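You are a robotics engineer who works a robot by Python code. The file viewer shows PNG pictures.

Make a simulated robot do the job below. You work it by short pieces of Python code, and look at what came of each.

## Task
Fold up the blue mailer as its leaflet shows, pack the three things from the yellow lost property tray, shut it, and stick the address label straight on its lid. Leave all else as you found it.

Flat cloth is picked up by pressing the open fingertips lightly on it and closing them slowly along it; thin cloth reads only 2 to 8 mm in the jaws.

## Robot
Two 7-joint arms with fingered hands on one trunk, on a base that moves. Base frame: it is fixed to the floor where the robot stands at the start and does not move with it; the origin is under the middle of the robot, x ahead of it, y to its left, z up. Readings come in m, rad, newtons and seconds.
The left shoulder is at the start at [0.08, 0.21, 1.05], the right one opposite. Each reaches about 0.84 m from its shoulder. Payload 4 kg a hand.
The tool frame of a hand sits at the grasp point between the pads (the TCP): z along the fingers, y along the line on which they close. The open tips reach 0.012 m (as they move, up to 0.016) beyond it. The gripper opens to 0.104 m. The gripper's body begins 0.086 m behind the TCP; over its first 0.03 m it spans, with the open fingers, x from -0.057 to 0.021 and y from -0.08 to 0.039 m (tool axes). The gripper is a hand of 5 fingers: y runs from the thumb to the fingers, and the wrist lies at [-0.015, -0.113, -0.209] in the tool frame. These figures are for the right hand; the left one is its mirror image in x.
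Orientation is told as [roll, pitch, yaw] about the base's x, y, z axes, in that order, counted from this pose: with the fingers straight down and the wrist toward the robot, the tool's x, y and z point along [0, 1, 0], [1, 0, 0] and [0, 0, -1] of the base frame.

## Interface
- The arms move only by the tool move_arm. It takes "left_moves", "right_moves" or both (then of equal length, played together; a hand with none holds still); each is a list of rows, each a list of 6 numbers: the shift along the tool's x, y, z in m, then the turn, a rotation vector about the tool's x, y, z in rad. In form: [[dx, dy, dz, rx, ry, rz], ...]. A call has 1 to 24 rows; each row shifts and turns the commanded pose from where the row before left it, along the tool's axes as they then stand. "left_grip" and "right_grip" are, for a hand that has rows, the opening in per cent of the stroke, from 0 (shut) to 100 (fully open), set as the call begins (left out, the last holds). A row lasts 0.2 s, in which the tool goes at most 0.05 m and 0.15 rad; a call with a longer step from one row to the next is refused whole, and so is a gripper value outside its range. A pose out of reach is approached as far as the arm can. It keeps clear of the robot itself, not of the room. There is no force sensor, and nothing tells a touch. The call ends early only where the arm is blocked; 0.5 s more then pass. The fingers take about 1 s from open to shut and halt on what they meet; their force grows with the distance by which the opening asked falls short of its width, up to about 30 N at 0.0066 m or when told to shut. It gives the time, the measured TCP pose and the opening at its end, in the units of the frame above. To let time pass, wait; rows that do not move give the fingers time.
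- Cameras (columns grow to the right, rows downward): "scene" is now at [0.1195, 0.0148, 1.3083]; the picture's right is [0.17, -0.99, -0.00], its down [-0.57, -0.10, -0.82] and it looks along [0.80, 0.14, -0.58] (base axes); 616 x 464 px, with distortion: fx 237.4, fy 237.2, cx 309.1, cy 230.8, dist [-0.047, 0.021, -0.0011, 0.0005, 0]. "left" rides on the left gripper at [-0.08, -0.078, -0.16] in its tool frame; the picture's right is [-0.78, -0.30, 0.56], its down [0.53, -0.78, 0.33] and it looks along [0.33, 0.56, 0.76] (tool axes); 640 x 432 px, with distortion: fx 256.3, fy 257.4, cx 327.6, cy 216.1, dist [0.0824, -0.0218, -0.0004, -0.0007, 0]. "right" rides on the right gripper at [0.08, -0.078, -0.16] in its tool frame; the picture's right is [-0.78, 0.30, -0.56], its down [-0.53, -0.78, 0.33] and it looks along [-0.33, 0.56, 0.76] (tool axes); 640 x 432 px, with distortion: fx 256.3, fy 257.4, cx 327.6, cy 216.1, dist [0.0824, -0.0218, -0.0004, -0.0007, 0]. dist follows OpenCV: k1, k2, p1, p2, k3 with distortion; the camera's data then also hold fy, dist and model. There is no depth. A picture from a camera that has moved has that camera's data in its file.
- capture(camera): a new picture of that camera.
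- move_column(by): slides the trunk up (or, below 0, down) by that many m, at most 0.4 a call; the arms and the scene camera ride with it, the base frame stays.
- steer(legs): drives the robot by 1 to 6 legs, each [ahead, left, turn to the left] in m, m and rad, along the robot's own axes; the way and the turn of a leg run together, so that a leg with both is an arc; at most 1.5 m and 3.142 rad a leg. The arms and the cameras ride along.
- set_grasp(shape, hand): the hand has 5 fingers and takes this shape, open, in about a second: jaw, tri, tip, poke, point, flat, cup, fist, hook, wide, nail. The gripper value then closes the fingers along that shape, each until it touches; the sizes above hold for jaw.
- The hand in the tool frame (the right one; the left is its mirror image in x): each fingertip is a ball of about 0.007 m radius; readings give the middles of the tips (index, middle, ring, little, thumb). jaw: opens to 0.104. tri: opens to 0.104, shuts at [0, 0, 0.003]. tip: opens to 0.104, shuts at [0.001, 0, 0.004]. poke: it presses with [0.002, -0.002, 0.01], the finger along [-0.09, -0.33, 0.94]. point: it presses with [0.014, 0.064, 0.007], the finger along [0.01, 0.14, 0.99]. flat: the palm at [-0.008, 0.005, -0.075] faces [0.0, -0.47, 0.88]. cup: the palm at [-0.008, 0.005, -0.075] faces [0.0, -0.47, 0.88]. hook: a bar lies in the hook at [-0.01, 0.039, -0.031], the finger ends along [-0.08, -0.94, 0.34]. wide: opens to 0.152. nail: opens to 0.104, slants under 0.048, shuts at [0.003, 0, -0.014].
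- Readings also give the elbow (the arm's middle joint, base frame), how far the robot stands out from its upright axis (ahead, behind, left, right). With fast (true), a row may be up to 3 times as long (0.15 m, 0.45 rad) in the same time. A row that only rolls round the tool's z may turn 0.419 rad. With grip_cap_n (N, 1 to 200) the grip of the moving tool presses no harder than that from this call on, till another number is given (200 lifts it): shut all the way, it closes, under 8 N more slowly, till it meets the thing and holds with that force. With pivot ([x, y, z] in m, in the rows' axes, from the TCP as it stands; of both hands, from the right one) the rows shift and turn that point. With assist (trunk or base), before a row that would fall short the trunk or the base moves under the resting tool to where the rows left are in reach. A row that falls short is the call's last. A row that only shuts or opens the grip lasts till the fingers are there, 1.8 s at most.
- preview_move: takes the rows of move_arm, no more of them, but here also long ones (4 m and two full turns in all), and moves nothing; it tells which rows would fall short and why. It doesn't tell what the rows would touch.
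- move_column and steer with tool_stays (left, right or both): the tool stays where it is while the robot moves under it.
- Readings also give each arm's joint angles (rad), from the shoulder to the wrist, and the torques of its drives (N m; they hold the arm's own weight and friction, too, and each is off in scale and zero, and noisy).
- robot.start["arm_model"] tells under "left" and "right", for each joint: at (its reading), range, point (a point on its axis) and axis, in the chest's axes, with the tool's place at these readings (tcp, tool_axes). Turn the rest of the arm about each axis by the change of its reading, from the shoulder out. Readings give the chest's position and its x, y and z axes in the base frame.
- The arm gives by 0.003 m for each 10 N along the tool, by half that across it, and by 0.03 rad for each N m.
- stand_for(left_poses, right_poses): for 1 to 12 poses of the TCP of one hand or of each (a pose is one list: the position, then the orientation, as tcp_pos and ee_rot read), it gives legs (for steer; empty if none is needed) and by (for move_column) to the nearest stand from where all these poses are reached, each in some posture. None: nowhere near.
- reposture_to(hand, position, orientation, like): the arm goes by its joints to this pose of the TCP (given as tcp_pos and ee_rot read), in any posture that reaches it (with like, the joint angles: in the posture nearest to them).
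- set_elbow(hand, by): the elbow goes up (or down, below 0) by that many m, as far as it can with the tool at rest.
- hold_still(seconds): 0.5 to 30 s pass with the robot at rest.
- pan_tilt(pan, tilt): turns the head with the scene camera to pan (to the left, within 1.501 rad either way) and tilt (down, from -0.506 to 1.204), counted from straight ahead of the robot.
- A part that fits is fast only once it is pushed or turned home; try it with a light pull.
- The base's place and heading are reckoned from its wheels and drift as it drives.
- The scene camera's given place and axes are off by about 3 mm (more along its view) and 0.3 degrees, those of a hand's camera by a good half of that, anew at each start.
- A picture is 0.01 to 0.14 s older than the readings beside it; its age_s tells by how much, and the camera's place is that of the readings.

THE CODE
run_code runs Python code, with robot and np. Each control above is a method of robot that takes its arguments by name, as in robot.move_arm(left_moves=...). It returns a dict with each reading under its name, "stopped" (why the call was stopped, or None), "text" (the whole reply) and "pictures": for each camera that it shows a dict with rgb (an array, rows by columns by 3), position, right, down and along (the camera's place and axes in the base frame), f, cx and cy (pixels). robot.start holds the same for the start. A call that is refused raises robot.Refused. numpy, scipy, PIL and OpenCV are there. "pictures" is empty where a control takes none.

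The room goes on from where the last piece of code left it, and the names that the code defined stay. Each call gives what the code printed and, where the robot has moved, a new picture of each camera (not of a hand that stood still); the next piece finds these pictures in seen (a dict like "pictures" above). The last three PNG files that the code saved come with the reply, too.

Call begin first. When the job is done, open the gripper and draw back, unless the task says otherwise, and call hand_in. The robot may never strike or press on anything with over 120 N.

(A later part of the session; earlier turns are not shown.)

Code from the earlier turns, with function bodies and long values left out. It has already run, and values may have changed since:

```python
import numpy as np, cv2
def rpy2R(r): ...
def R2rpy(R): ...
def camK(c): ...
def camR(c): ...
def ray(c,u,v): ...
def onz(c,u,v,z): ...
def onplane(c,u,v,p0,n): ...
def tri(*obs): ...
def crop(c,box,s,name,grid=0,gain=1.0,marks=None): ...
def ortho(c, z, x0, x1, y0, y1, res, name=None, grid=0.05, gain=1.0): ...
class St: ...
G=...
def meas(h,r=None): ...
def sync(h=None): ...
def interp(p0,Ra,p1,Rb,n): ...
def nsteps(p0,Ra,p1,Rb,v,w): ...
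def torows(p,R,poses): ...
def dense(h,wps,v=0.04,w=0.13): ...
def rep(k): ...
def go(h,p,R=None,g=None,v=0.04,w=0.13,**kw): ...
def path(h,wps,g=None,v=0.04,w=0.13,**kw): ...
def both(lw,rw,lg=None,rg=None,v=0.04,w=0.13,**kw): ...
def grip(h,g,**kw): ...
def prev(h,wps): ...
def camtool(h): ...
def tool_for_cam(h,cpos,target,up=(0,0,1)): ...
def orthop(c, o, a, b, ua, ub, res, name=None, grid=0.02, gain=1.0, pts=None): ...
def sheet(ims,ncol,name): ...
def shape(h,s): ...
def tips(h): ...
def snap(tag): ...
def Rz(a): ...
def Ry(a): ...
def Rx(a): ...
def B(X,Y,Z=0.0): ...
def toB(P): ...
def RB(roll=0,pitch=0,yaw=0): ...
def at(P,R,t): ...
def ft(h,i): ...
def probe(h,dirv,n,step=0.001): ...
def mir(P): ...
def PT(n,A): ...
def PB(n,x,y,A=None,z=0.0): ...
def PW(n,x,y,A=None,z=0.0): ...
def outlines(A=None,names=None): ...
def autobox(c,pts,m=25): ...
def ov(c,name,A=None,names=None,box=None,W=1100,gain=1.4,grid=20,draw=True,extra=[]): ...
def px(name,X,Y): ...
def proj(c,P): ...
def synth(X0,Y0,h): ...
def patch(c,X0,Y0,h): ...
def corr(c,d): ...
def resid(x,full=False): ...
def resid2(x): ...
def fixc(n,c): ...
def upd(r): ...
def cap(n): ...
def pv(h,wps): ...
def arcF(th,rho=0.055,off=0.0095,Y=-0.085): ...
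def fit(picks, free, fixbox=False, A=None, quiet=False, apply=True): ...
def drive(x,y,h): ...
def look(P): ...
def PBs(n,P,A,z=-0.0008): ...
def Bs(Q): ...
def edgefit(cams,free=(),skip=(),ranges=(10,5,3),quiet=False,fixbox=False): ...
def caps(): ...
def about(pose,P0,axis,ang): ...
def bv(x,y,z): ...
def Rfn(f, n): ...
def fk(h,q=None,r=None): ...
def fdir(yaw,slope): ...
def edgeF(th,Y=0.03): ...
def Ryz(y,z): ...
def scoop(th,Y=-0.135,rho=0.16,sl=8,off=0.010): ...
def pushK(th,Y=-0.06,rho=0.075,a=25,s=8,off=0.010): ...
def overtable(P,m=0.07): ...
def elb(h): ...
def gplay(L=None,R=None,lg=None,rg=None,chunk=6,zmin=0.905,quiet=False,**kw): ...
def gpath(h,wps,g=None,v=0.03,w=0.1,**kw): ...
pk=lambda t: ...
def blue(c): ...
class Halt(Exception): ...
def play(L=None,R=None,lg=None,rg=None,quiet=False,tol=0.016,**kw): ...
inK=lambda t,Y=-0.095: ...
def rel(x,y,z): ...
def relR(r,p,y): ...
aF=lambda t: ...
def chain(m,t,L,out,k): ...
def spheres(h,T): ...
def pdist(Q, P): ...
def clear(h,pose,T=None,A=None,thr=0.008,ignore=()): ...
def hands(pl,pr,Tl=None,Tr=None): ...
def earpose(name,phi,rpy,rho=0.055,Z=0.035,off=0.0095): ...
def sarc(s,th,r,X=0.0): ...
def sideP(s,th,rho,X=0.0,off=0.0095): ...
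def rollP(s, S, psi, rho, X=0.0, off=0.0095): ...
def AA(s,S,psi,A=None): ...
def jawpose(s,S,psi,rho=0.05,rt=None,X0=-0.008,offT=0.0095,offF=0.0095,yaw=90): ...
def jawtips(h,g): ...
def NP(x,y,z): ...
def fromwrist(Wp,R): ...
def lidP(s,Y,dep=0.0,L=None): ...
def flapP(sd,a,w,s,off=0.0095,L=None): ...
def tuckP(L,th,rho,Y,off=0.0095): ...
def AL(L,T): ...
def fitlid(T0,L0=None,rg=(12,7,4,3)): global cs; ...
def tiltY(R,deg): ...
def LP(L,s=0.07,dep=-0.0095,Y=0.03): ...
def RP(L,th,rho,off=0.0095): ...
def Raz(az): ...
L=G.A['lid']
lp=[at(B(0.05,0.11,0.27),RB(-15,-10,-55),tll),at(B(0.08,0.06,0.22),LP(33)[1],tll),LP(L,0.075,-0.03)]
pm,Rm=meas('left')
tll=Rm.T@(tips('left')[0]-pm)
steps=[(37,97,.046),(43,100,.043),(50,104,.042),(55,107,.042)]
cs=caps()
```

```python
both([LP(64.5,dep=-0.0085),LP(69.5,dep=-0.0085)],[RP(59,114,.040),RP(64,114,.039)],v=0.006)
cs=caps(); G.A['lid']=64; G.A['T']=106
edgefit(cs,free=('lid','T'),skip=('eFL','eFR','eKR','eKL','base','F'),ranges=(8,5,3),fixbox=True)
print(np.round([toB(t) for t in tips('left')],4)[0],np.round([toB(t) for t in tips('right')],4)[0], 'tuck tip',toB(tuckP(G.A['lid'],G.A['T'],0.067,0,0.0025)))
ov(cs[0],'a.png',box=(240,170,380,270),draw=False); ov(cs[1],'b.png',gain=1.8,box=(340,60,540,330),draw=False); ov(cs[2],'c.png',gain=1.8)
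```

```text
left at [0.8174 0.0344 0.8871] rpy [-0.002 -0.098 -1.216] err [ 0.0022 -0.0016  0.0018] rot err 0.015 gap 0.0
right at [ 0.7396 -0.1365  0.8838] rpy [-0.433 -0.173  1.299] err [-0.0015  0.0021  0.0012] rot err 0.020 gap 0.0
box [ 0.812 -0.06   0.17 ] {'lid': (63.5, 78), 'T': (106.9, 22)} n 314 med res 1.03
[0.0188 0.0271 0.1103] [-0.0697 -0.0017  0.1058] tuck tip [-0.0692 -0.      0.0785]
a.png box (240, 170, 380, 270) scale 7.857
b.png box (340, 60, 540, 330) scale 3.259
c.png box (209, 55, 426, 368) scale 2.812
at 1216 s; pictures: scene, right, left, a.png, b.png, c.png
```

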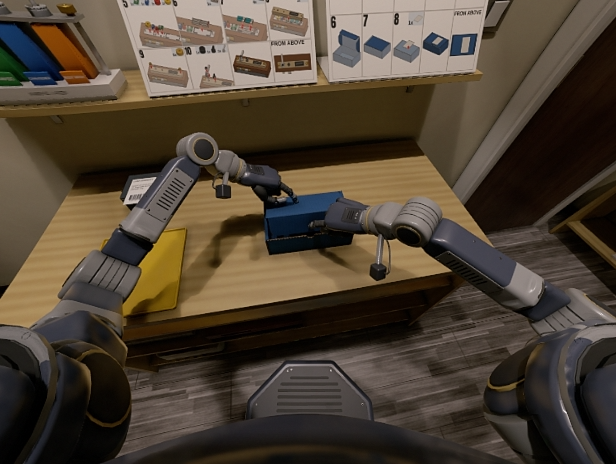

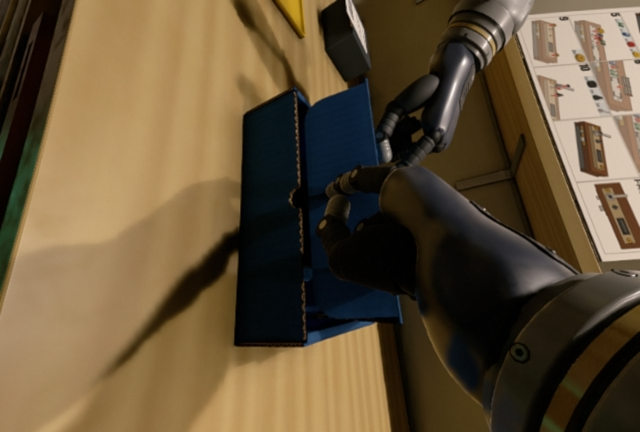

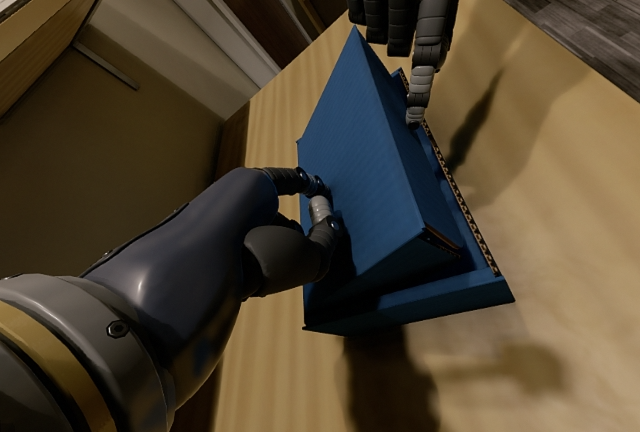

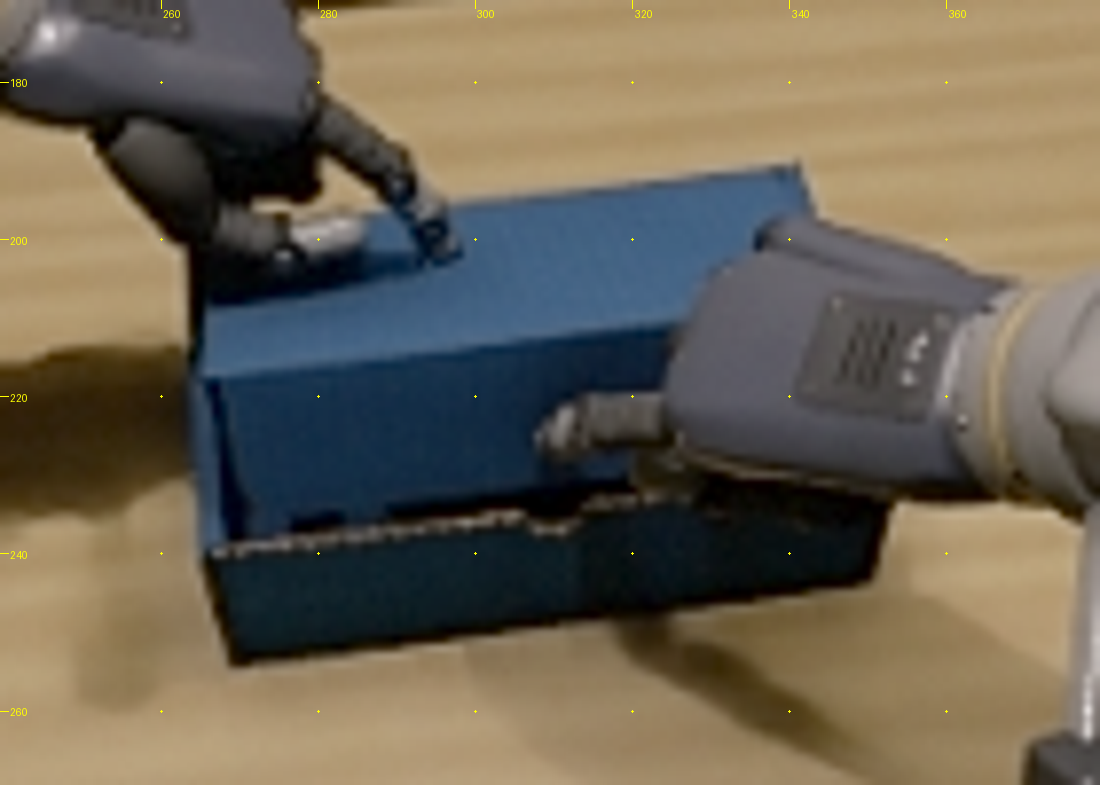

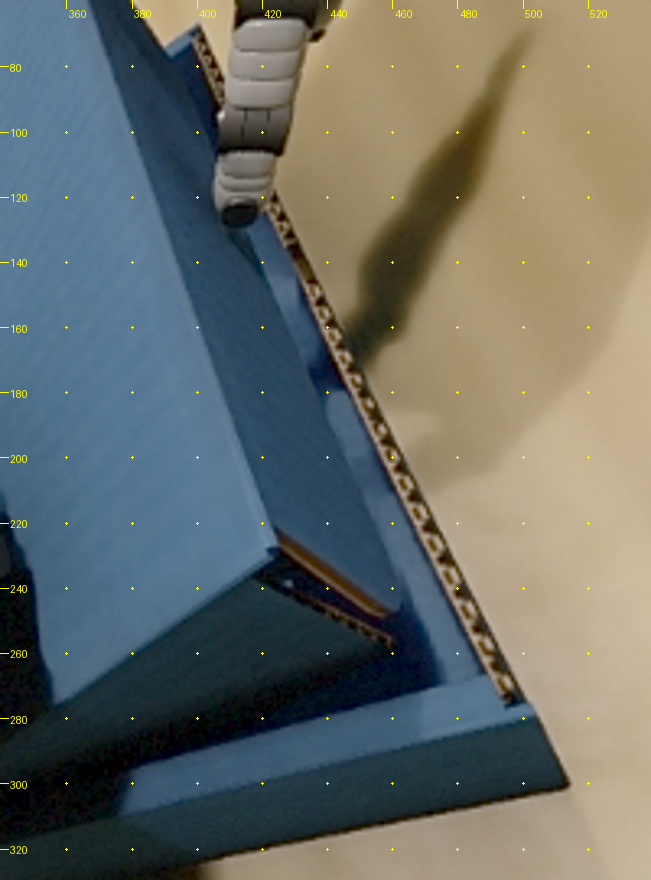

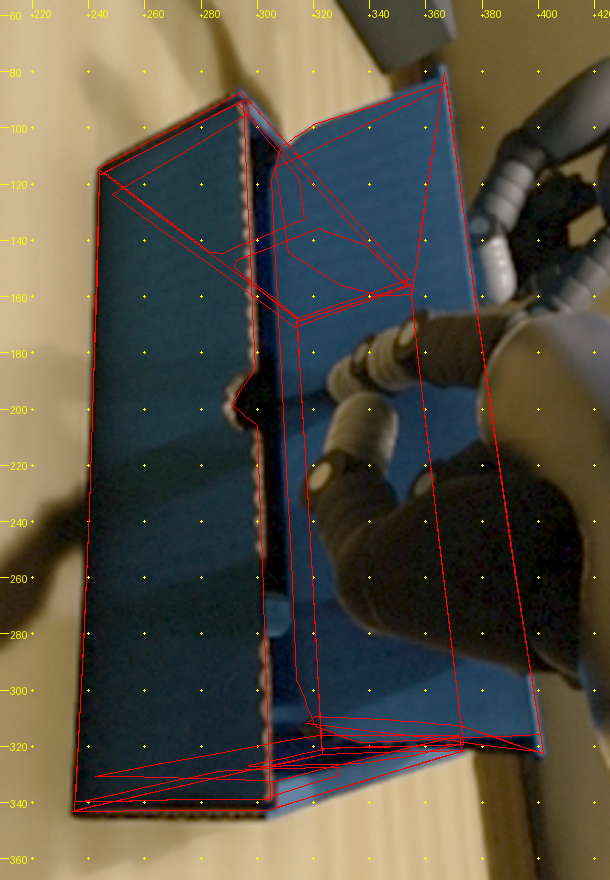

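```python
both([LP(76,dep=-0.0085)],[RP(69,113,.039)],v=0.006)
fitlid(107,70)
print(G.A['lid'],G.A['T'])
print(toB(tips('left')[0]),toB(tips('right')[0]))
```

```text
left at [0.8124 0.0324 0.8808] rpy [-0.005 -0.101 -1.216] err [ 0.0006 -0.003   0.0027] rot err 0.018 gap 0.0959
right at [ 0.7372 -0.1388  0.8695] rpy [-0.502 -0.207  1.313] err [-0.0015  0.0002  0.0008] rot err 0.021 gap 0.0
box [ 0.8095 -0.0604  0.1552] {'lid': (69.4, 86), 'T': (113.5, 28)} n 328 med res 0.65
69.4 113.5
[0.016  0.0286 0.1041] [-0.0686 -0.0049  0.0924]
at 1217 s; pictures: scene, right, left
```

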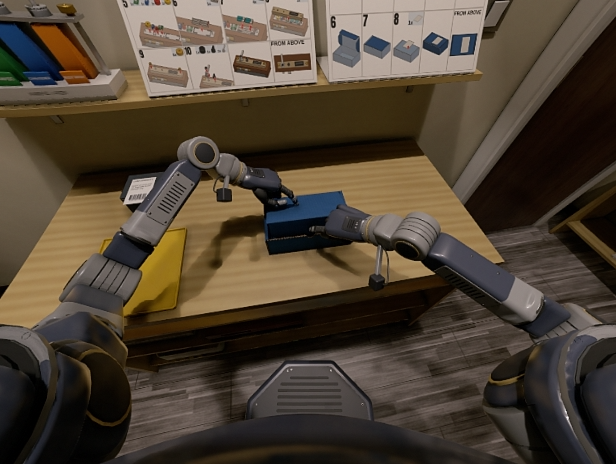

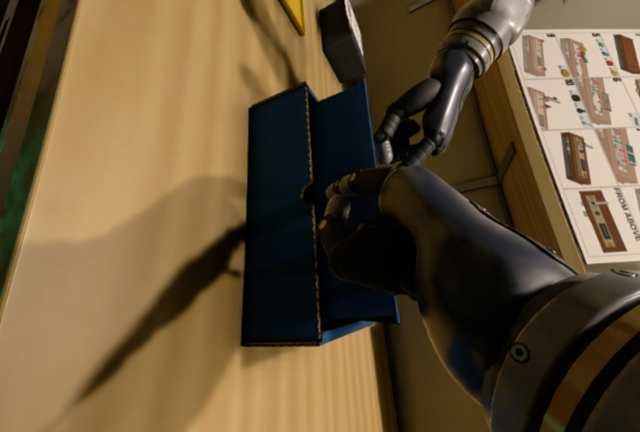

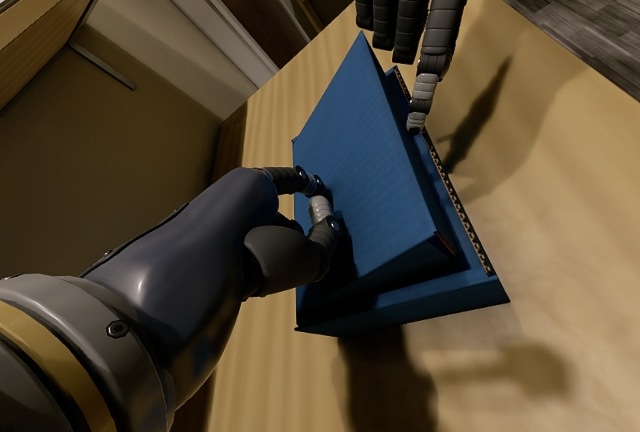

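```python
crop(cs[2],(220,60,440,370),4,'a.png',gain=2.2) if False else None
import inspect
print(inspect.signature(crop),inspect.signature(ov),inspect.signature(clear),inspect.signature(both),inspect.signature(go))
crop(cs[2],(220,60,440,370),3,'a.png',gain=2.2)
crop(cs[1],(270,10,540,360),3,'b.png',gain=2.2)
print(toB(tuckP(69.4,113.5,0.067,0,0)))
```

```text
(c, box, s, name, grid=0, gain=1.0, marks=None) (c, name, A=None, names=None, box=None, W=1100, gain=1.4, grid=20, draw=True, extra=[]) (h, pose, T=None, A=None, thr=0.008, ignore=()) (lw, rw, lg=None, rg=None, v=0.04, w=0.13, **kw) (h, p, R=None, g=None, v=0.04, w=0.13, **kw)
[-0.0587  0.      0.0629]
at 1217 s; pictures: a.png, b.png
```

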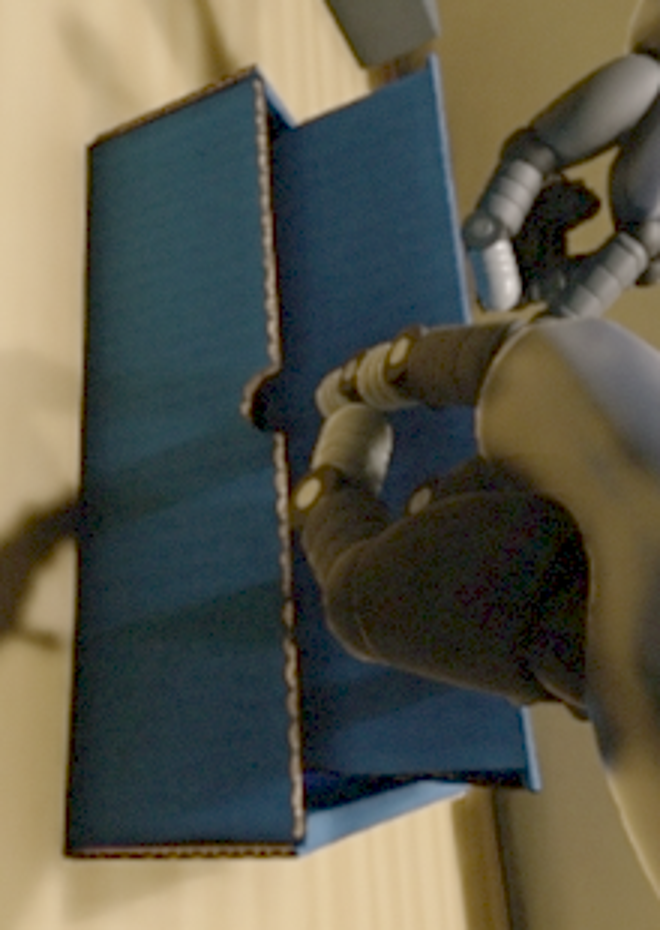

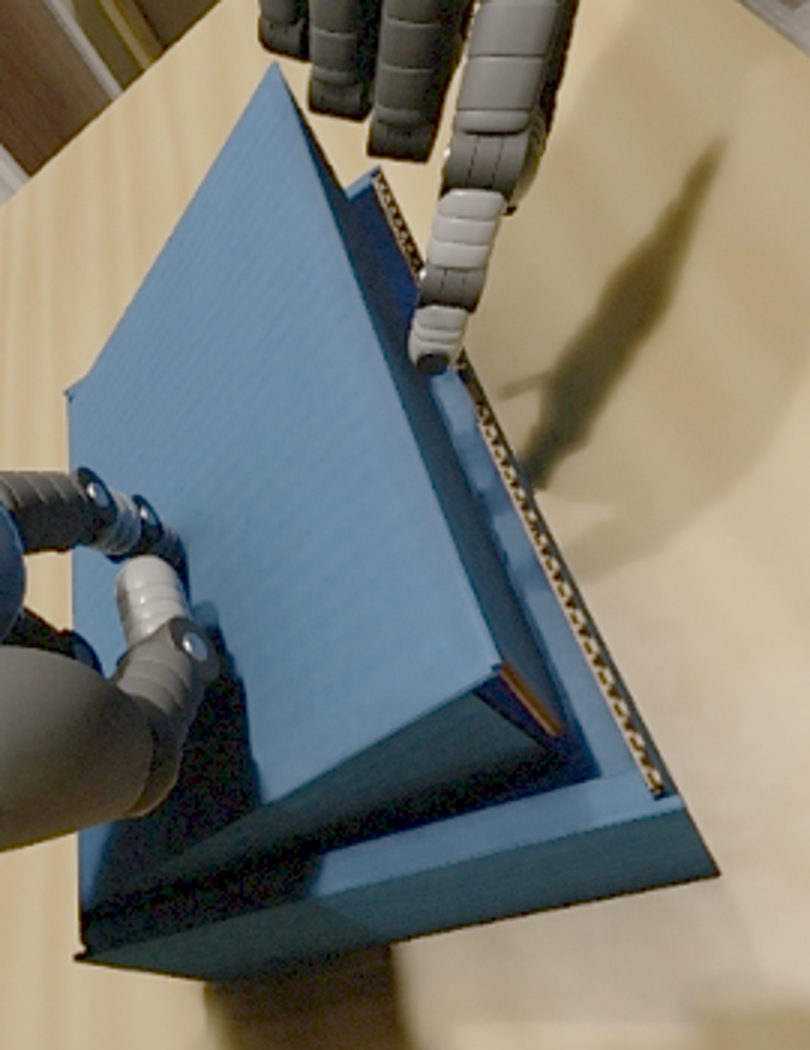

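```python
pr,Rr=G.cmd['right'][0].copy(),G.cmd['right'][1].copy()
print(pr)
both([LP(80,dep=-0.0085)],[(pr+bv(-0.008,0,0.0),Rr)],v=0.006)
go('right',pr+bv(-0.03,0,0.005),Rr,v=0.008)
fitlid(103,73)
print(G.A['lid'],G.A['T'])
print(toB(tips('left')[0]),toB(tips('right')[0]))
crop(cs[2],(220,60,440,370),3,'a.png',gain=2.2)
crop(cs[1],(270,10,540,360),3,'b.png',gain=2.2)
```

```text
[ 0.7387 -0.139   0.8687]
left at [0.8109 0.0323 0.8747] rpy [-0.005 -0.097 -1.233] err [ 0.0018 -0.0024  0.0012] rot err 0.013 gap 0.0959
right at [ 0.729  -0.1386  0.8678] rpy [-0.5   -0.208  1.307] err [-0.0018  0.0016 -0.0009] rot err 0.016 gap 0.096
right at [ 0.707  -0.1438  0.8749] rpy [-0.502 -0.207  1.302] err [-0.0021 -0.0002  0.0012] rot err 0.010 gap 0.0001
box [ 0.8102 -0.0612  0.1609] {'lid': (76.5, 121), 'T': (101.3, 18)} n 404 med res 0.59
76.5 101.3
[0.0116 0.0297 0.096 ] [-0.0996 -0.0021  0.0982]
at 1219 s; pictures: scene, right, left, a.png, b.png
```

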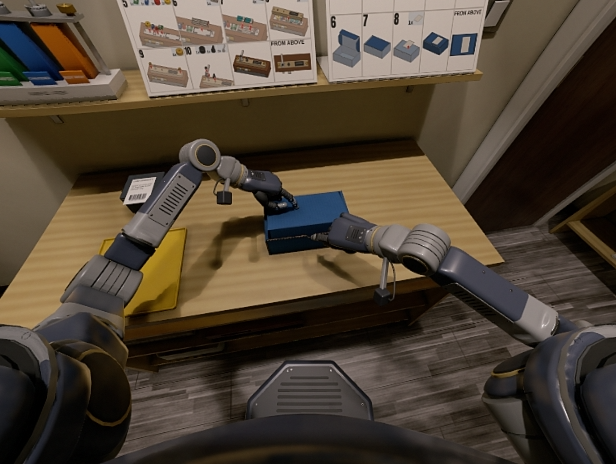

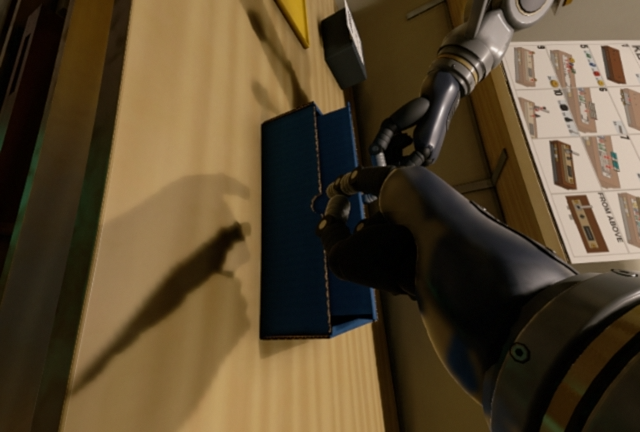

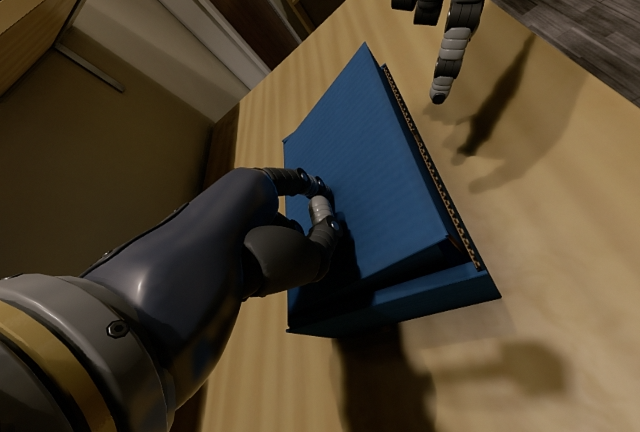

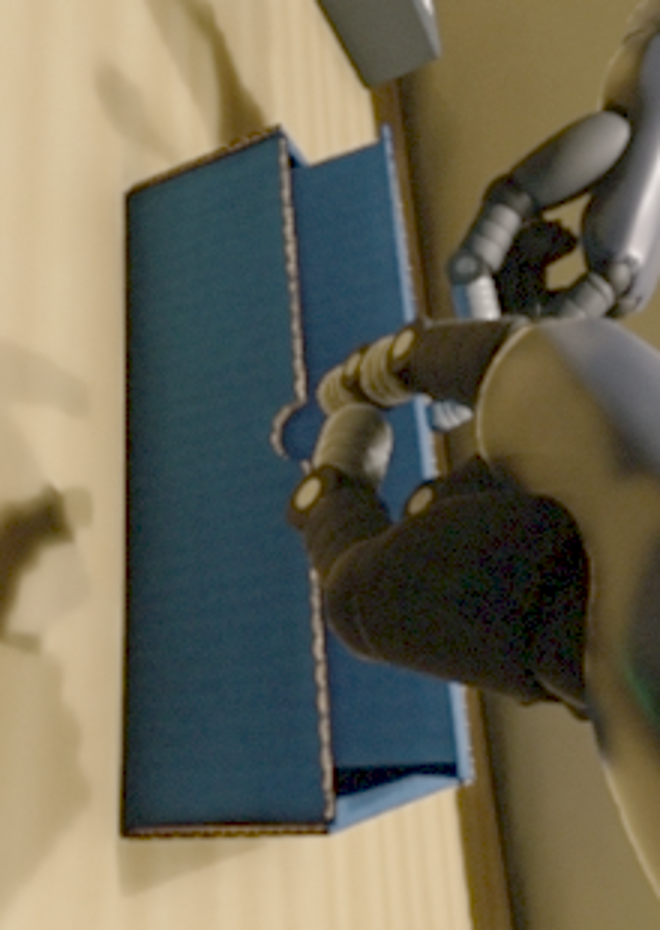

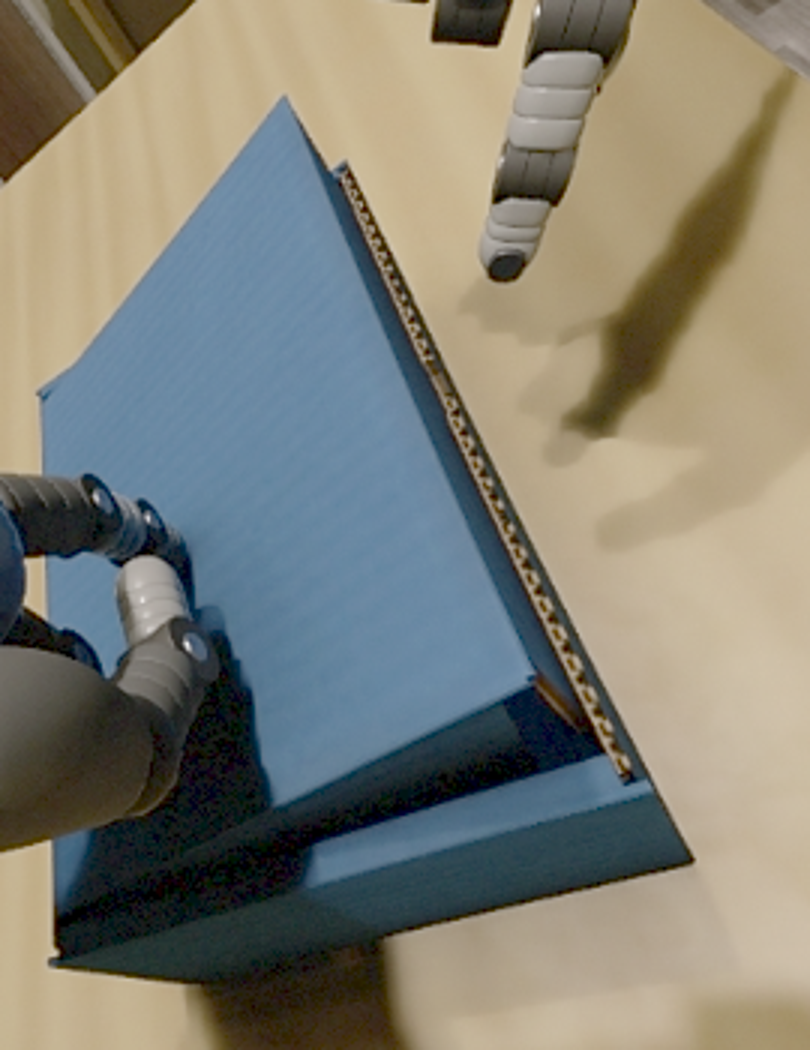

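```python
A=dict(G.A); A['lid']=91.5; A['T']=90
print(clear('left',LP(92,dep=-0.0085),A=A))
path('left',[LP(84,dep=-0.0085),LP(88,dep=-0.0085)],v=0.005)
fitlid(95,85)
print(G.A['lid'],G.A['T'])
print(toB(tips('left')[0]),toB(tips('right')[0]))
crop(cs[2],(220,60,440,370),3,'a.png',gain=2.2)
crop(cs[1],(270,10,540,360),3,'b.png',gain=2.2)
```

```text
['lid/indextip -3']
left at [0.8074 0.031  0.8656] rpy [-0.003 -0.096 -1.227] err [ 0.0006 -0.0025  0.0016] rot err 0.012 gap 0.0
box [ 0.8093 -0.0606  0.1573] {'lid': (83.8, 71), 'T': (109.3, 5)} n 309 med res 0.66
83.8 109.3
[0.0103 0.0268 0.0889] [-0.0989 -0.003   0.0982]
at 1220 s; pictures: scene, left, a.png, b.png
```

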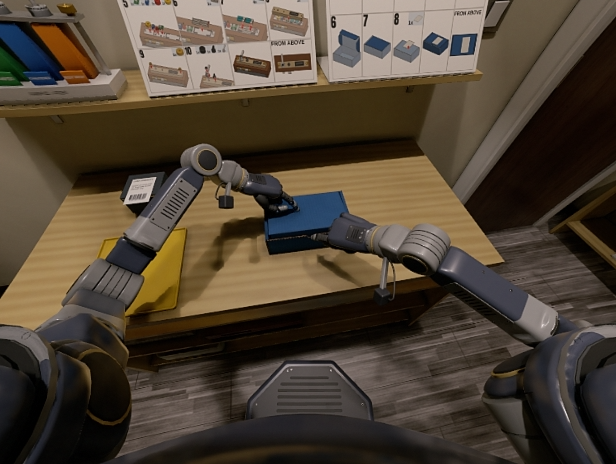

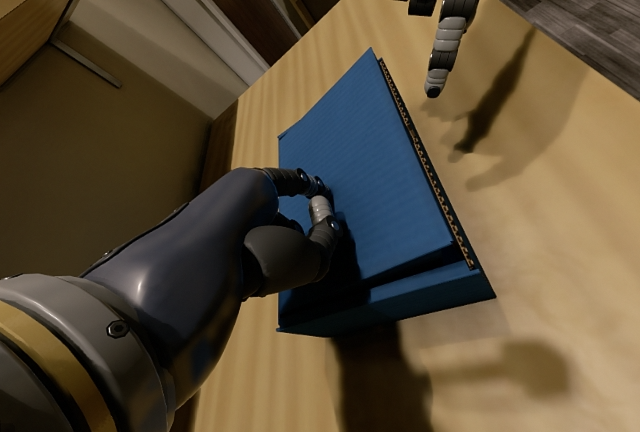

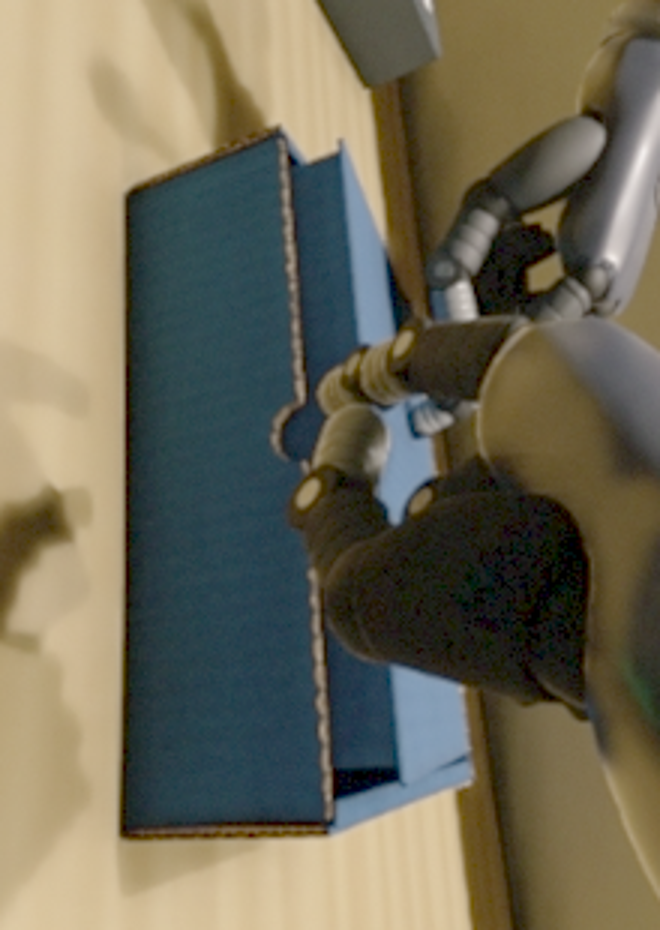

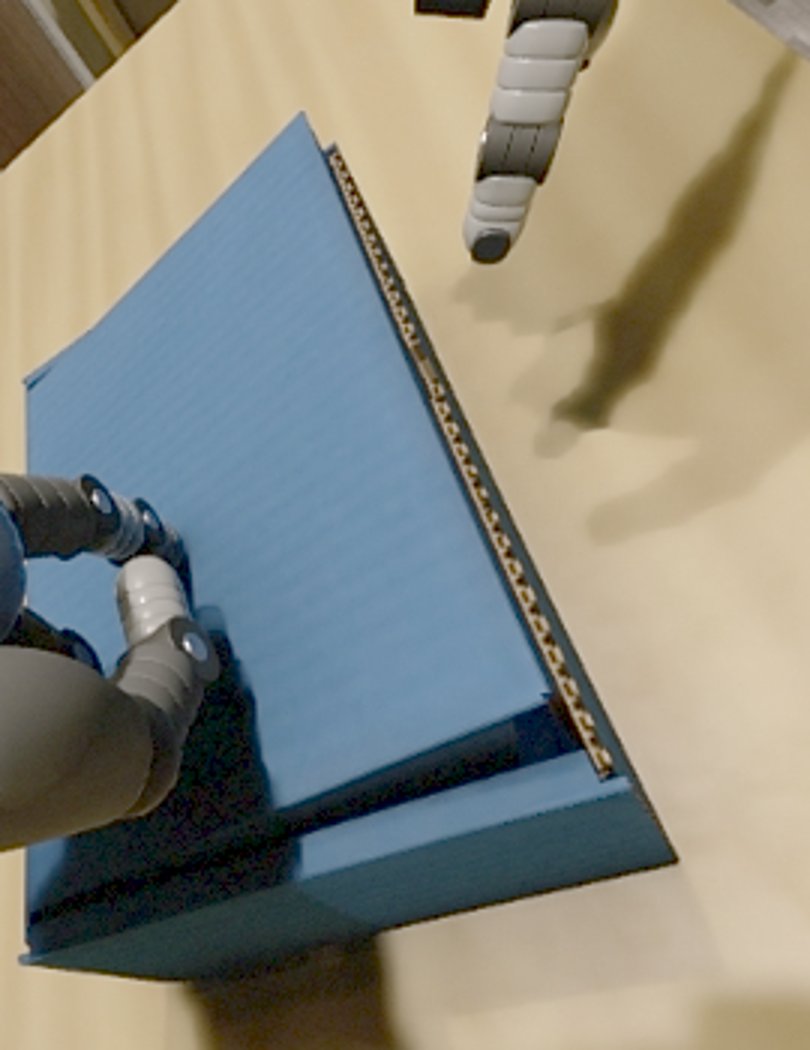

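```python
path('left',[LP(91,dep=-0.0085),LP(94,dep=-0.0085)],v=0.004)
fitlid(92,90)
print(G.A['lid'],G.A['T'])
print(toB(tips('left')[0]),toB(tips('right')[0]))
crop(cs[2],(220,60,440,370),3,'a.png',gain=2.2)
crop(cs[1],(270,10,540,360),3,'b.png',gain=2.2)
```

```text
left at [0.8048 0.0312 0.8576] rpy [-0.005 -0.097 -1.237] err [-0.0005 -0.0028  0.001 ] rot err 0.011 gap 0.0
box [ 0.8102 -0.0609  0.1639] {'lid': (88.9, 62), 'T': (92.0, 0)} n 319 med res 0.43
88.9 92.0
[0.0065 0.0278 0.081 ] [-0.0996 -0.0023  0.0979]
at 1221 s; pictures: scene, left, a.png, b.png
```

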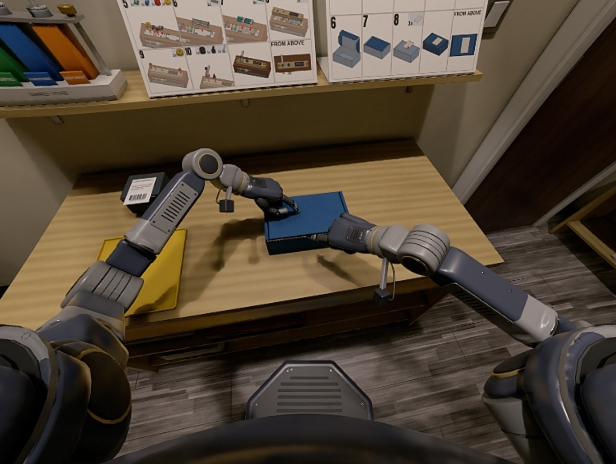

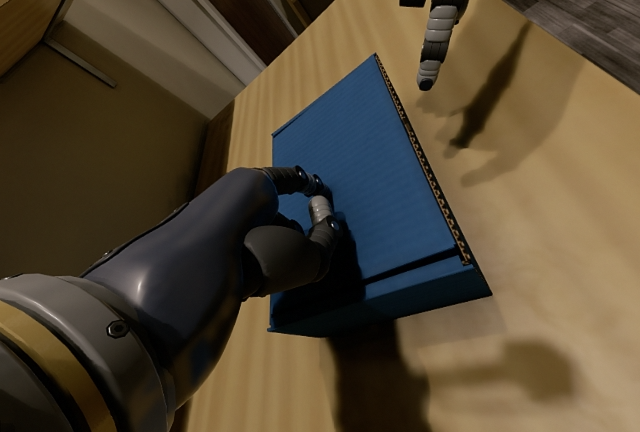

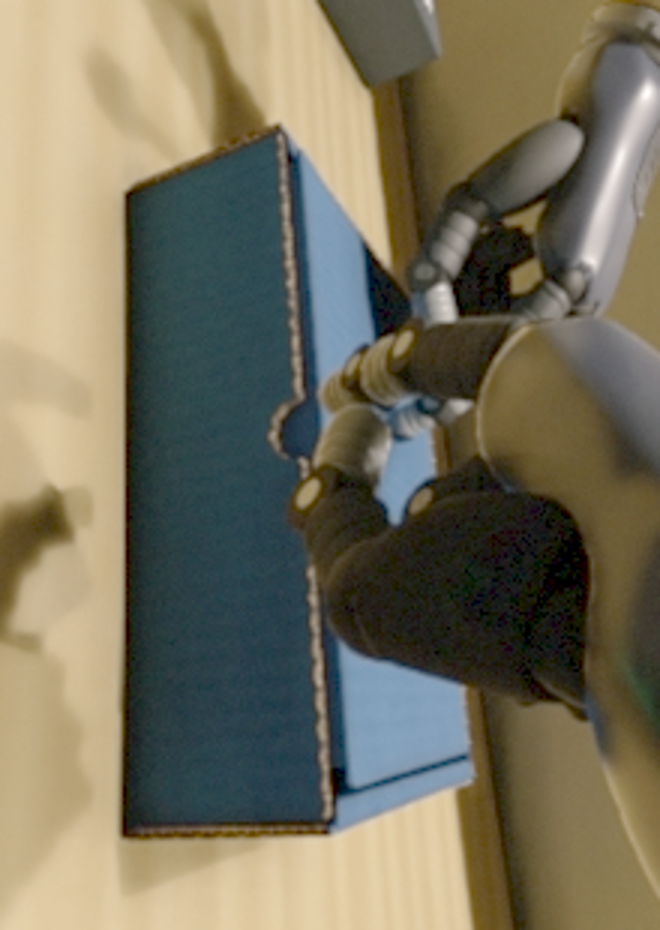

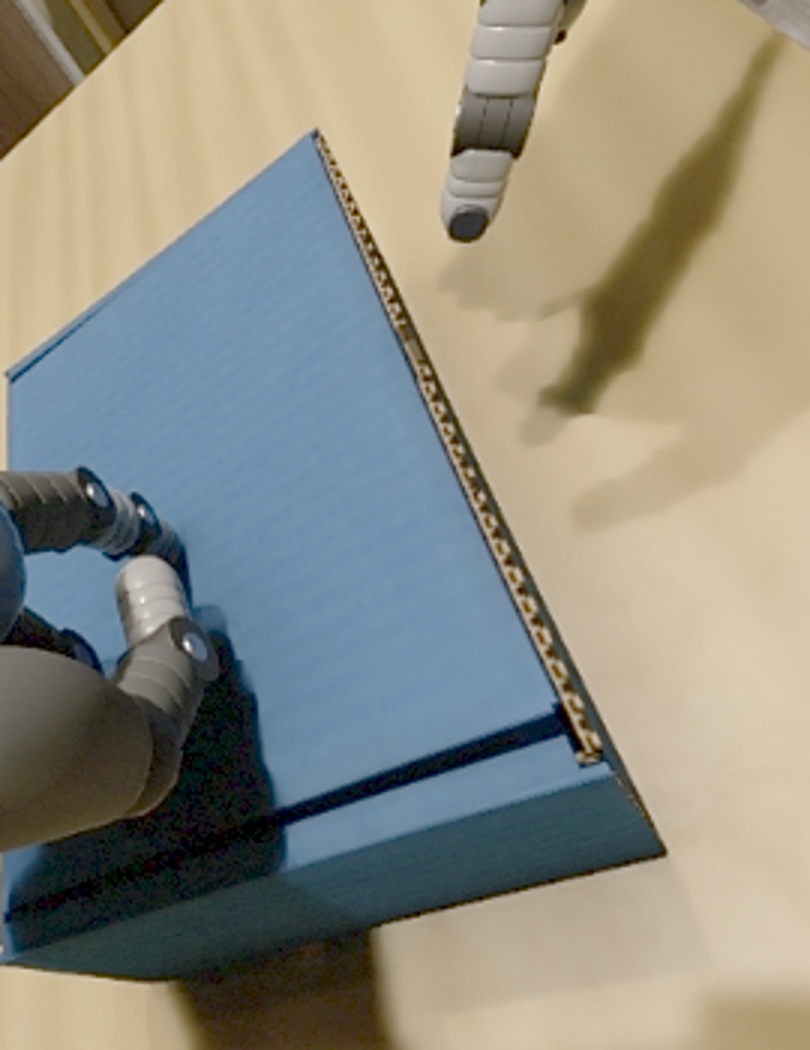

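```python
path('left',[LP(96,dep=-0.0085),LP(97.5,dep=-0.0085)],v=0.003)
fitlid(90,91)
print(G.A['lid'],G.A['T'])
print(toB(tips('left')[0]),toB(tips('right')[0]))
crop(cs[2],(220,60,440,370),3,'a.png',gain=2.2)
crop(cs[1],(250,10,540,360),3,'b.png',gain=2.2)
```

```text
left at [0.8053 0.0305 0.8521] rpy [-0.003 -0.097 -1.228] err [-0.0001 -0.0031 -0.0002] rot err 0.011 gap 0.0
box [ 0.8102 -0.0613  0.1646] {'lid': (71.6, 47), 'T': (94.6, 2)} n 228 med res 0.43
71.6 94.6
[0.0075 0.0274 0.0754] [-0.0996 -0.0017  0.0981]
at 1222 s; pictures: scene, left, a.png, b.png
```

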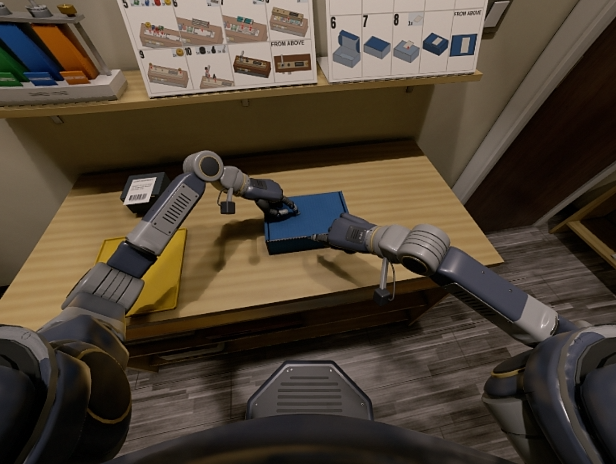

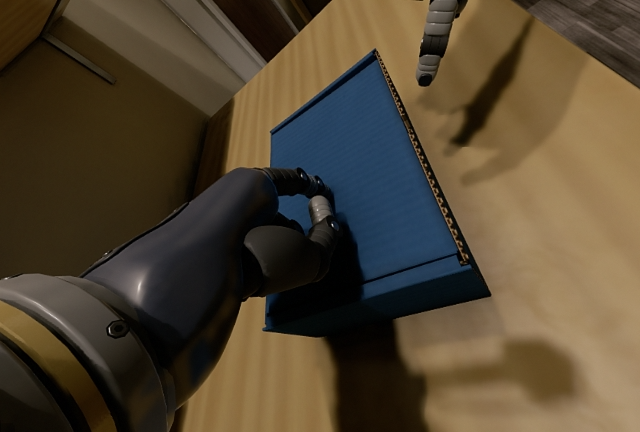

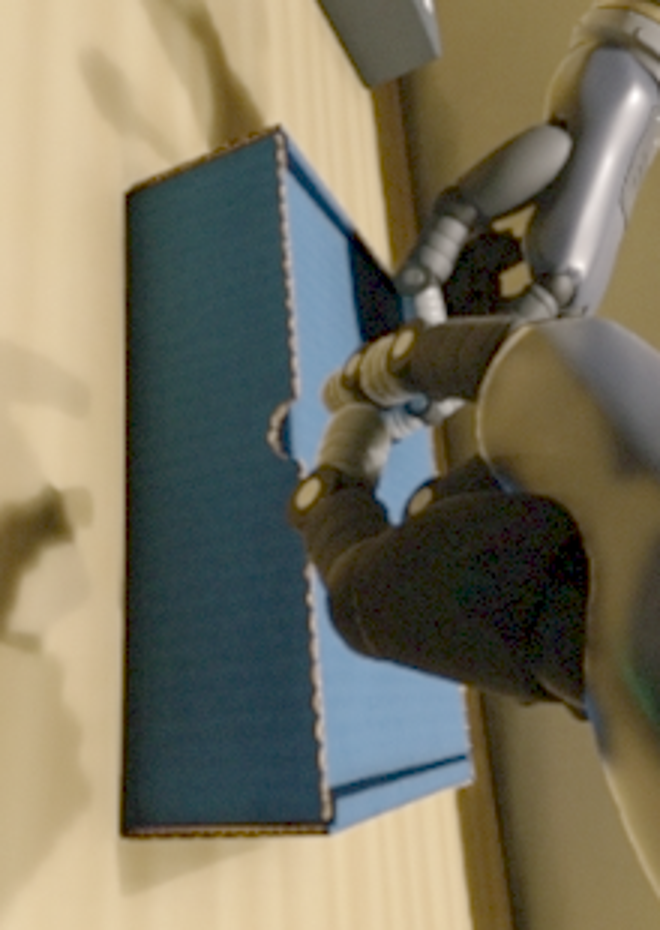

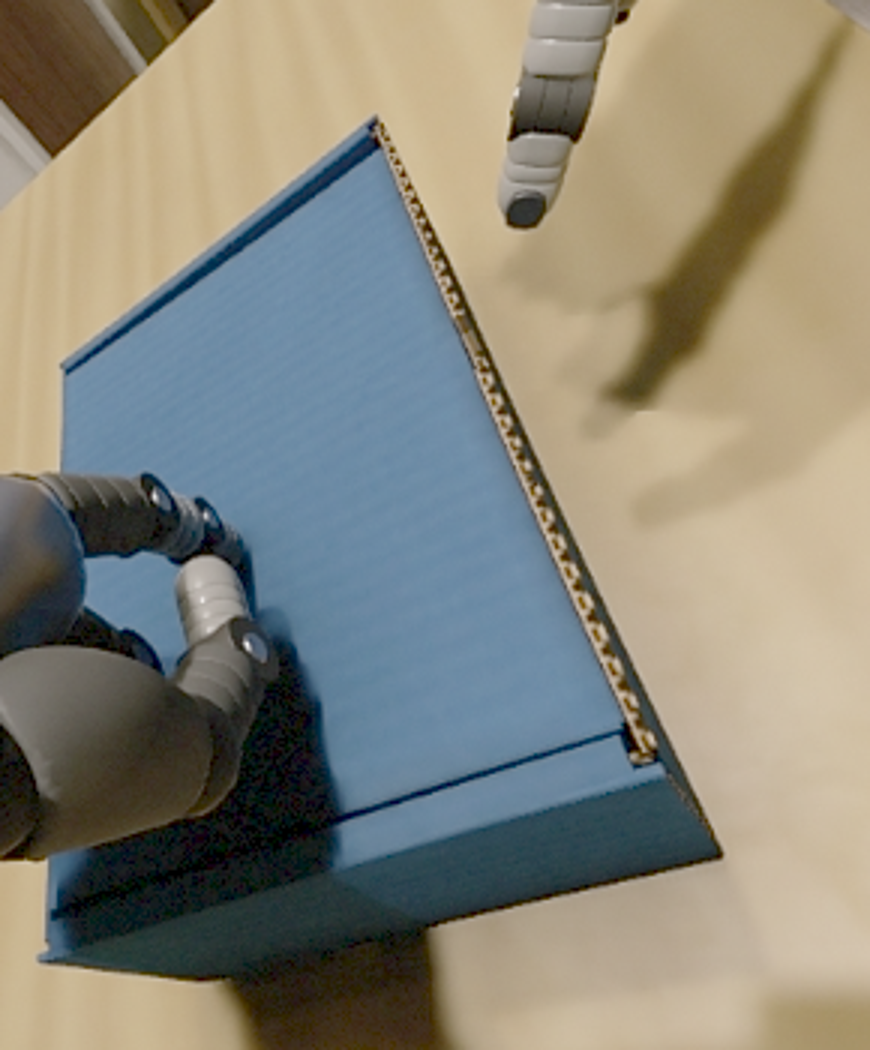

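```python
upd(robot.hold_still(seconds=4))
G.A['lid']=92; G.A['T']=90
pl,Rl=G.cmd['left'][0].copy(),G.cmd['left'][1].copy()
go('left',pl+np.array([0,0,0.015]),Rl,v=0.003)
go('left',pl+np.array([0,0,0.04]),Rl,v=0.01)
upd(robot.hold_still(seconds=2))
cs=caps()
crop(cs[2],(220,60,440,370),3,'a.png',gain=2.2)
crop(cs[1],(250,10,540,380),3,'b.png',gain=2.2)
```

```text
left at [0.8056 0.0304 0.8663] rpy [-0.002 -0.089 -1.227] err [ 0.0002 -0.0032 -0.001 ] rot err 0.006 gap 0.0958
left at [0.8055 0.0313 0.8908] rpy [-0.002 -0.089 -1.227] err [ 0.0001 -0.0023 -0.0015] rot err 0.006 gap 0.0958
at 1230 s; pictures: scene, left, a.png, b.png
```

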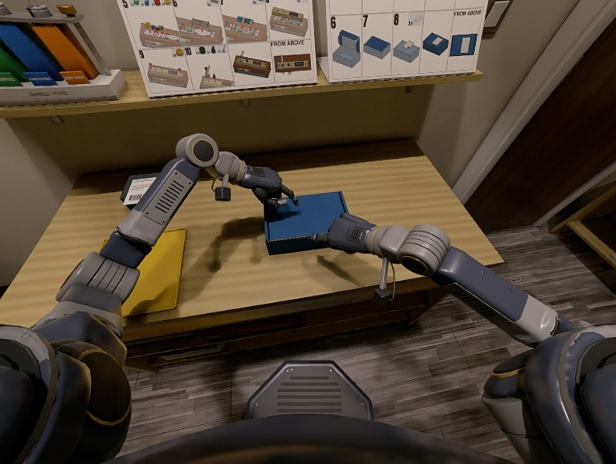

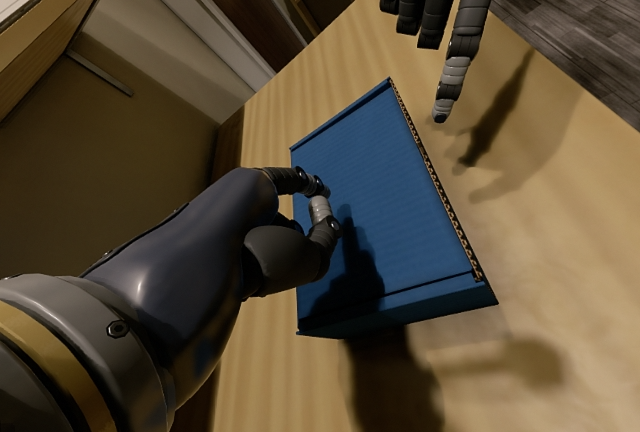

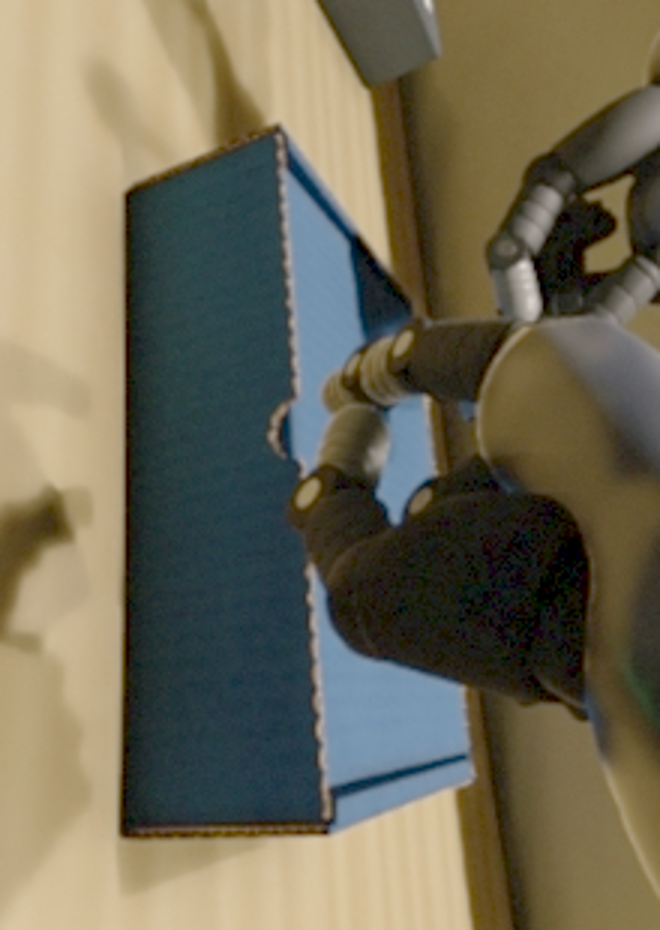

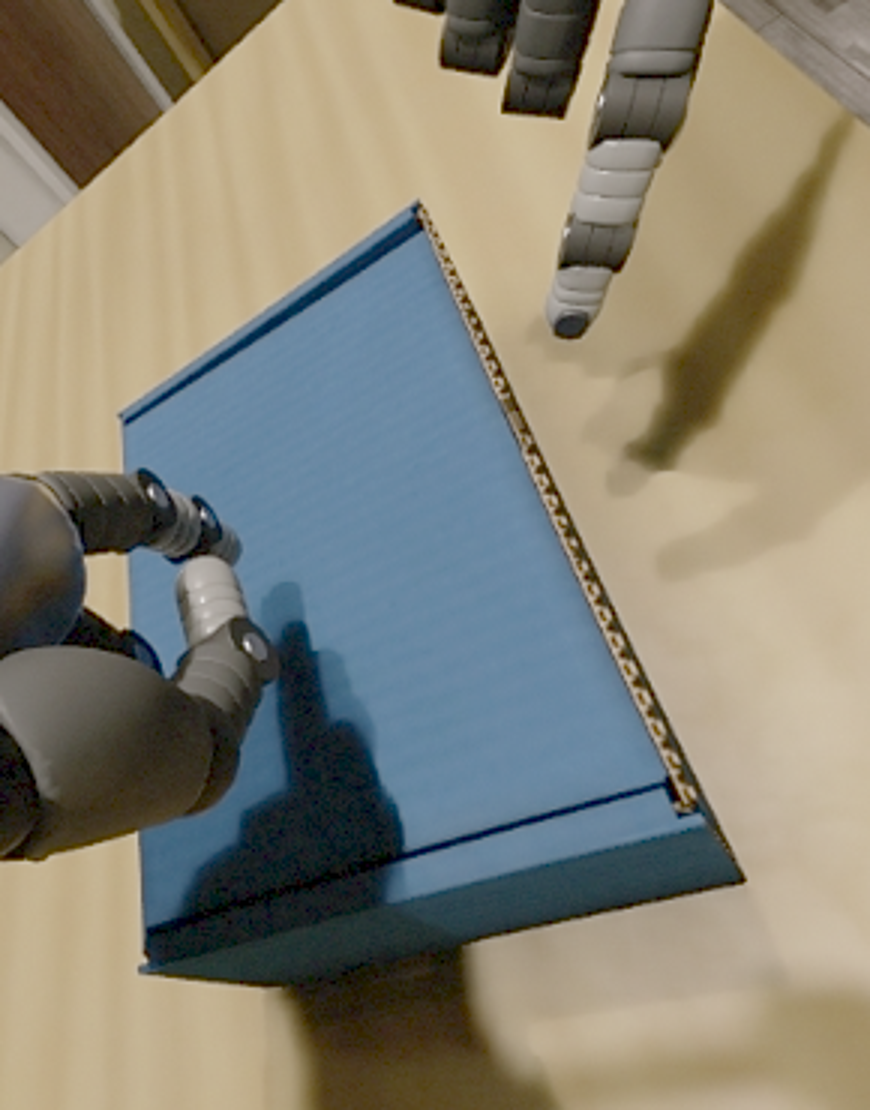

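```python
pr,Rr=G.cmd['right'][0].copy(),G.cmd['right'][1].copy()
go('right',pr+np.array([-0.04,-0.08,0.06]),Rr,v=0.03)
pl,Rl=G.cmd['left'][0].copy(),G.cmd['left'][1].copy()
go('left',pl+np.array([-0.03,0.06,0.04]),Rl,v=0.03)
print(G.last['head pan, tilt'],G.last['left_elbow'],G.last['right_elbow'])
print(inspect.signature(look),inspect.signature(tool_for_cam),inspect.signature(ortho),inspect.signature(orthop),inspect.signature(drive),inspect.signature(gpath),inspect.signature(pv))
c=cap('scene')
crop(c,(320,0,490,90),6,'a.png',gain=1.1)
crop(c,(100,150,200,230),8,'b.png',gain=1.3)
```

```text
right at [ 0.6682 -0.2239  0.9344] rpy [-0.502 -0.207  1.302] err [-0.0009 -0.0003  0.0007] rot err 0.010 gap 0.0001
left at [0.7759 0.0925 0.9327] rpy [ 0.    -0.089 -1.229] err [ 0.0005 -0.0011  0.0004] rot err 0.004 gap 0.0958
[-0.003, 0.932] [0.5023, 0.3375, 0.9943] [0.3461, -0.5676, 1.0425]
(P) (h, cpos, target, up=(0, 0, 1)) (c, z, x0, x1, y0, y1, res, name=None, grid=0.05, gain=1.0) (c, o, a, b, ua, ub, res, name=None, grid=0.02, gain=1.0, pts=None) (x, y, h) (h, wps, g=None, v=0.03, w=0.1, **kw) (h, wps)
at 1233 s; pictures: scene, right, left, a.png, b.png
```

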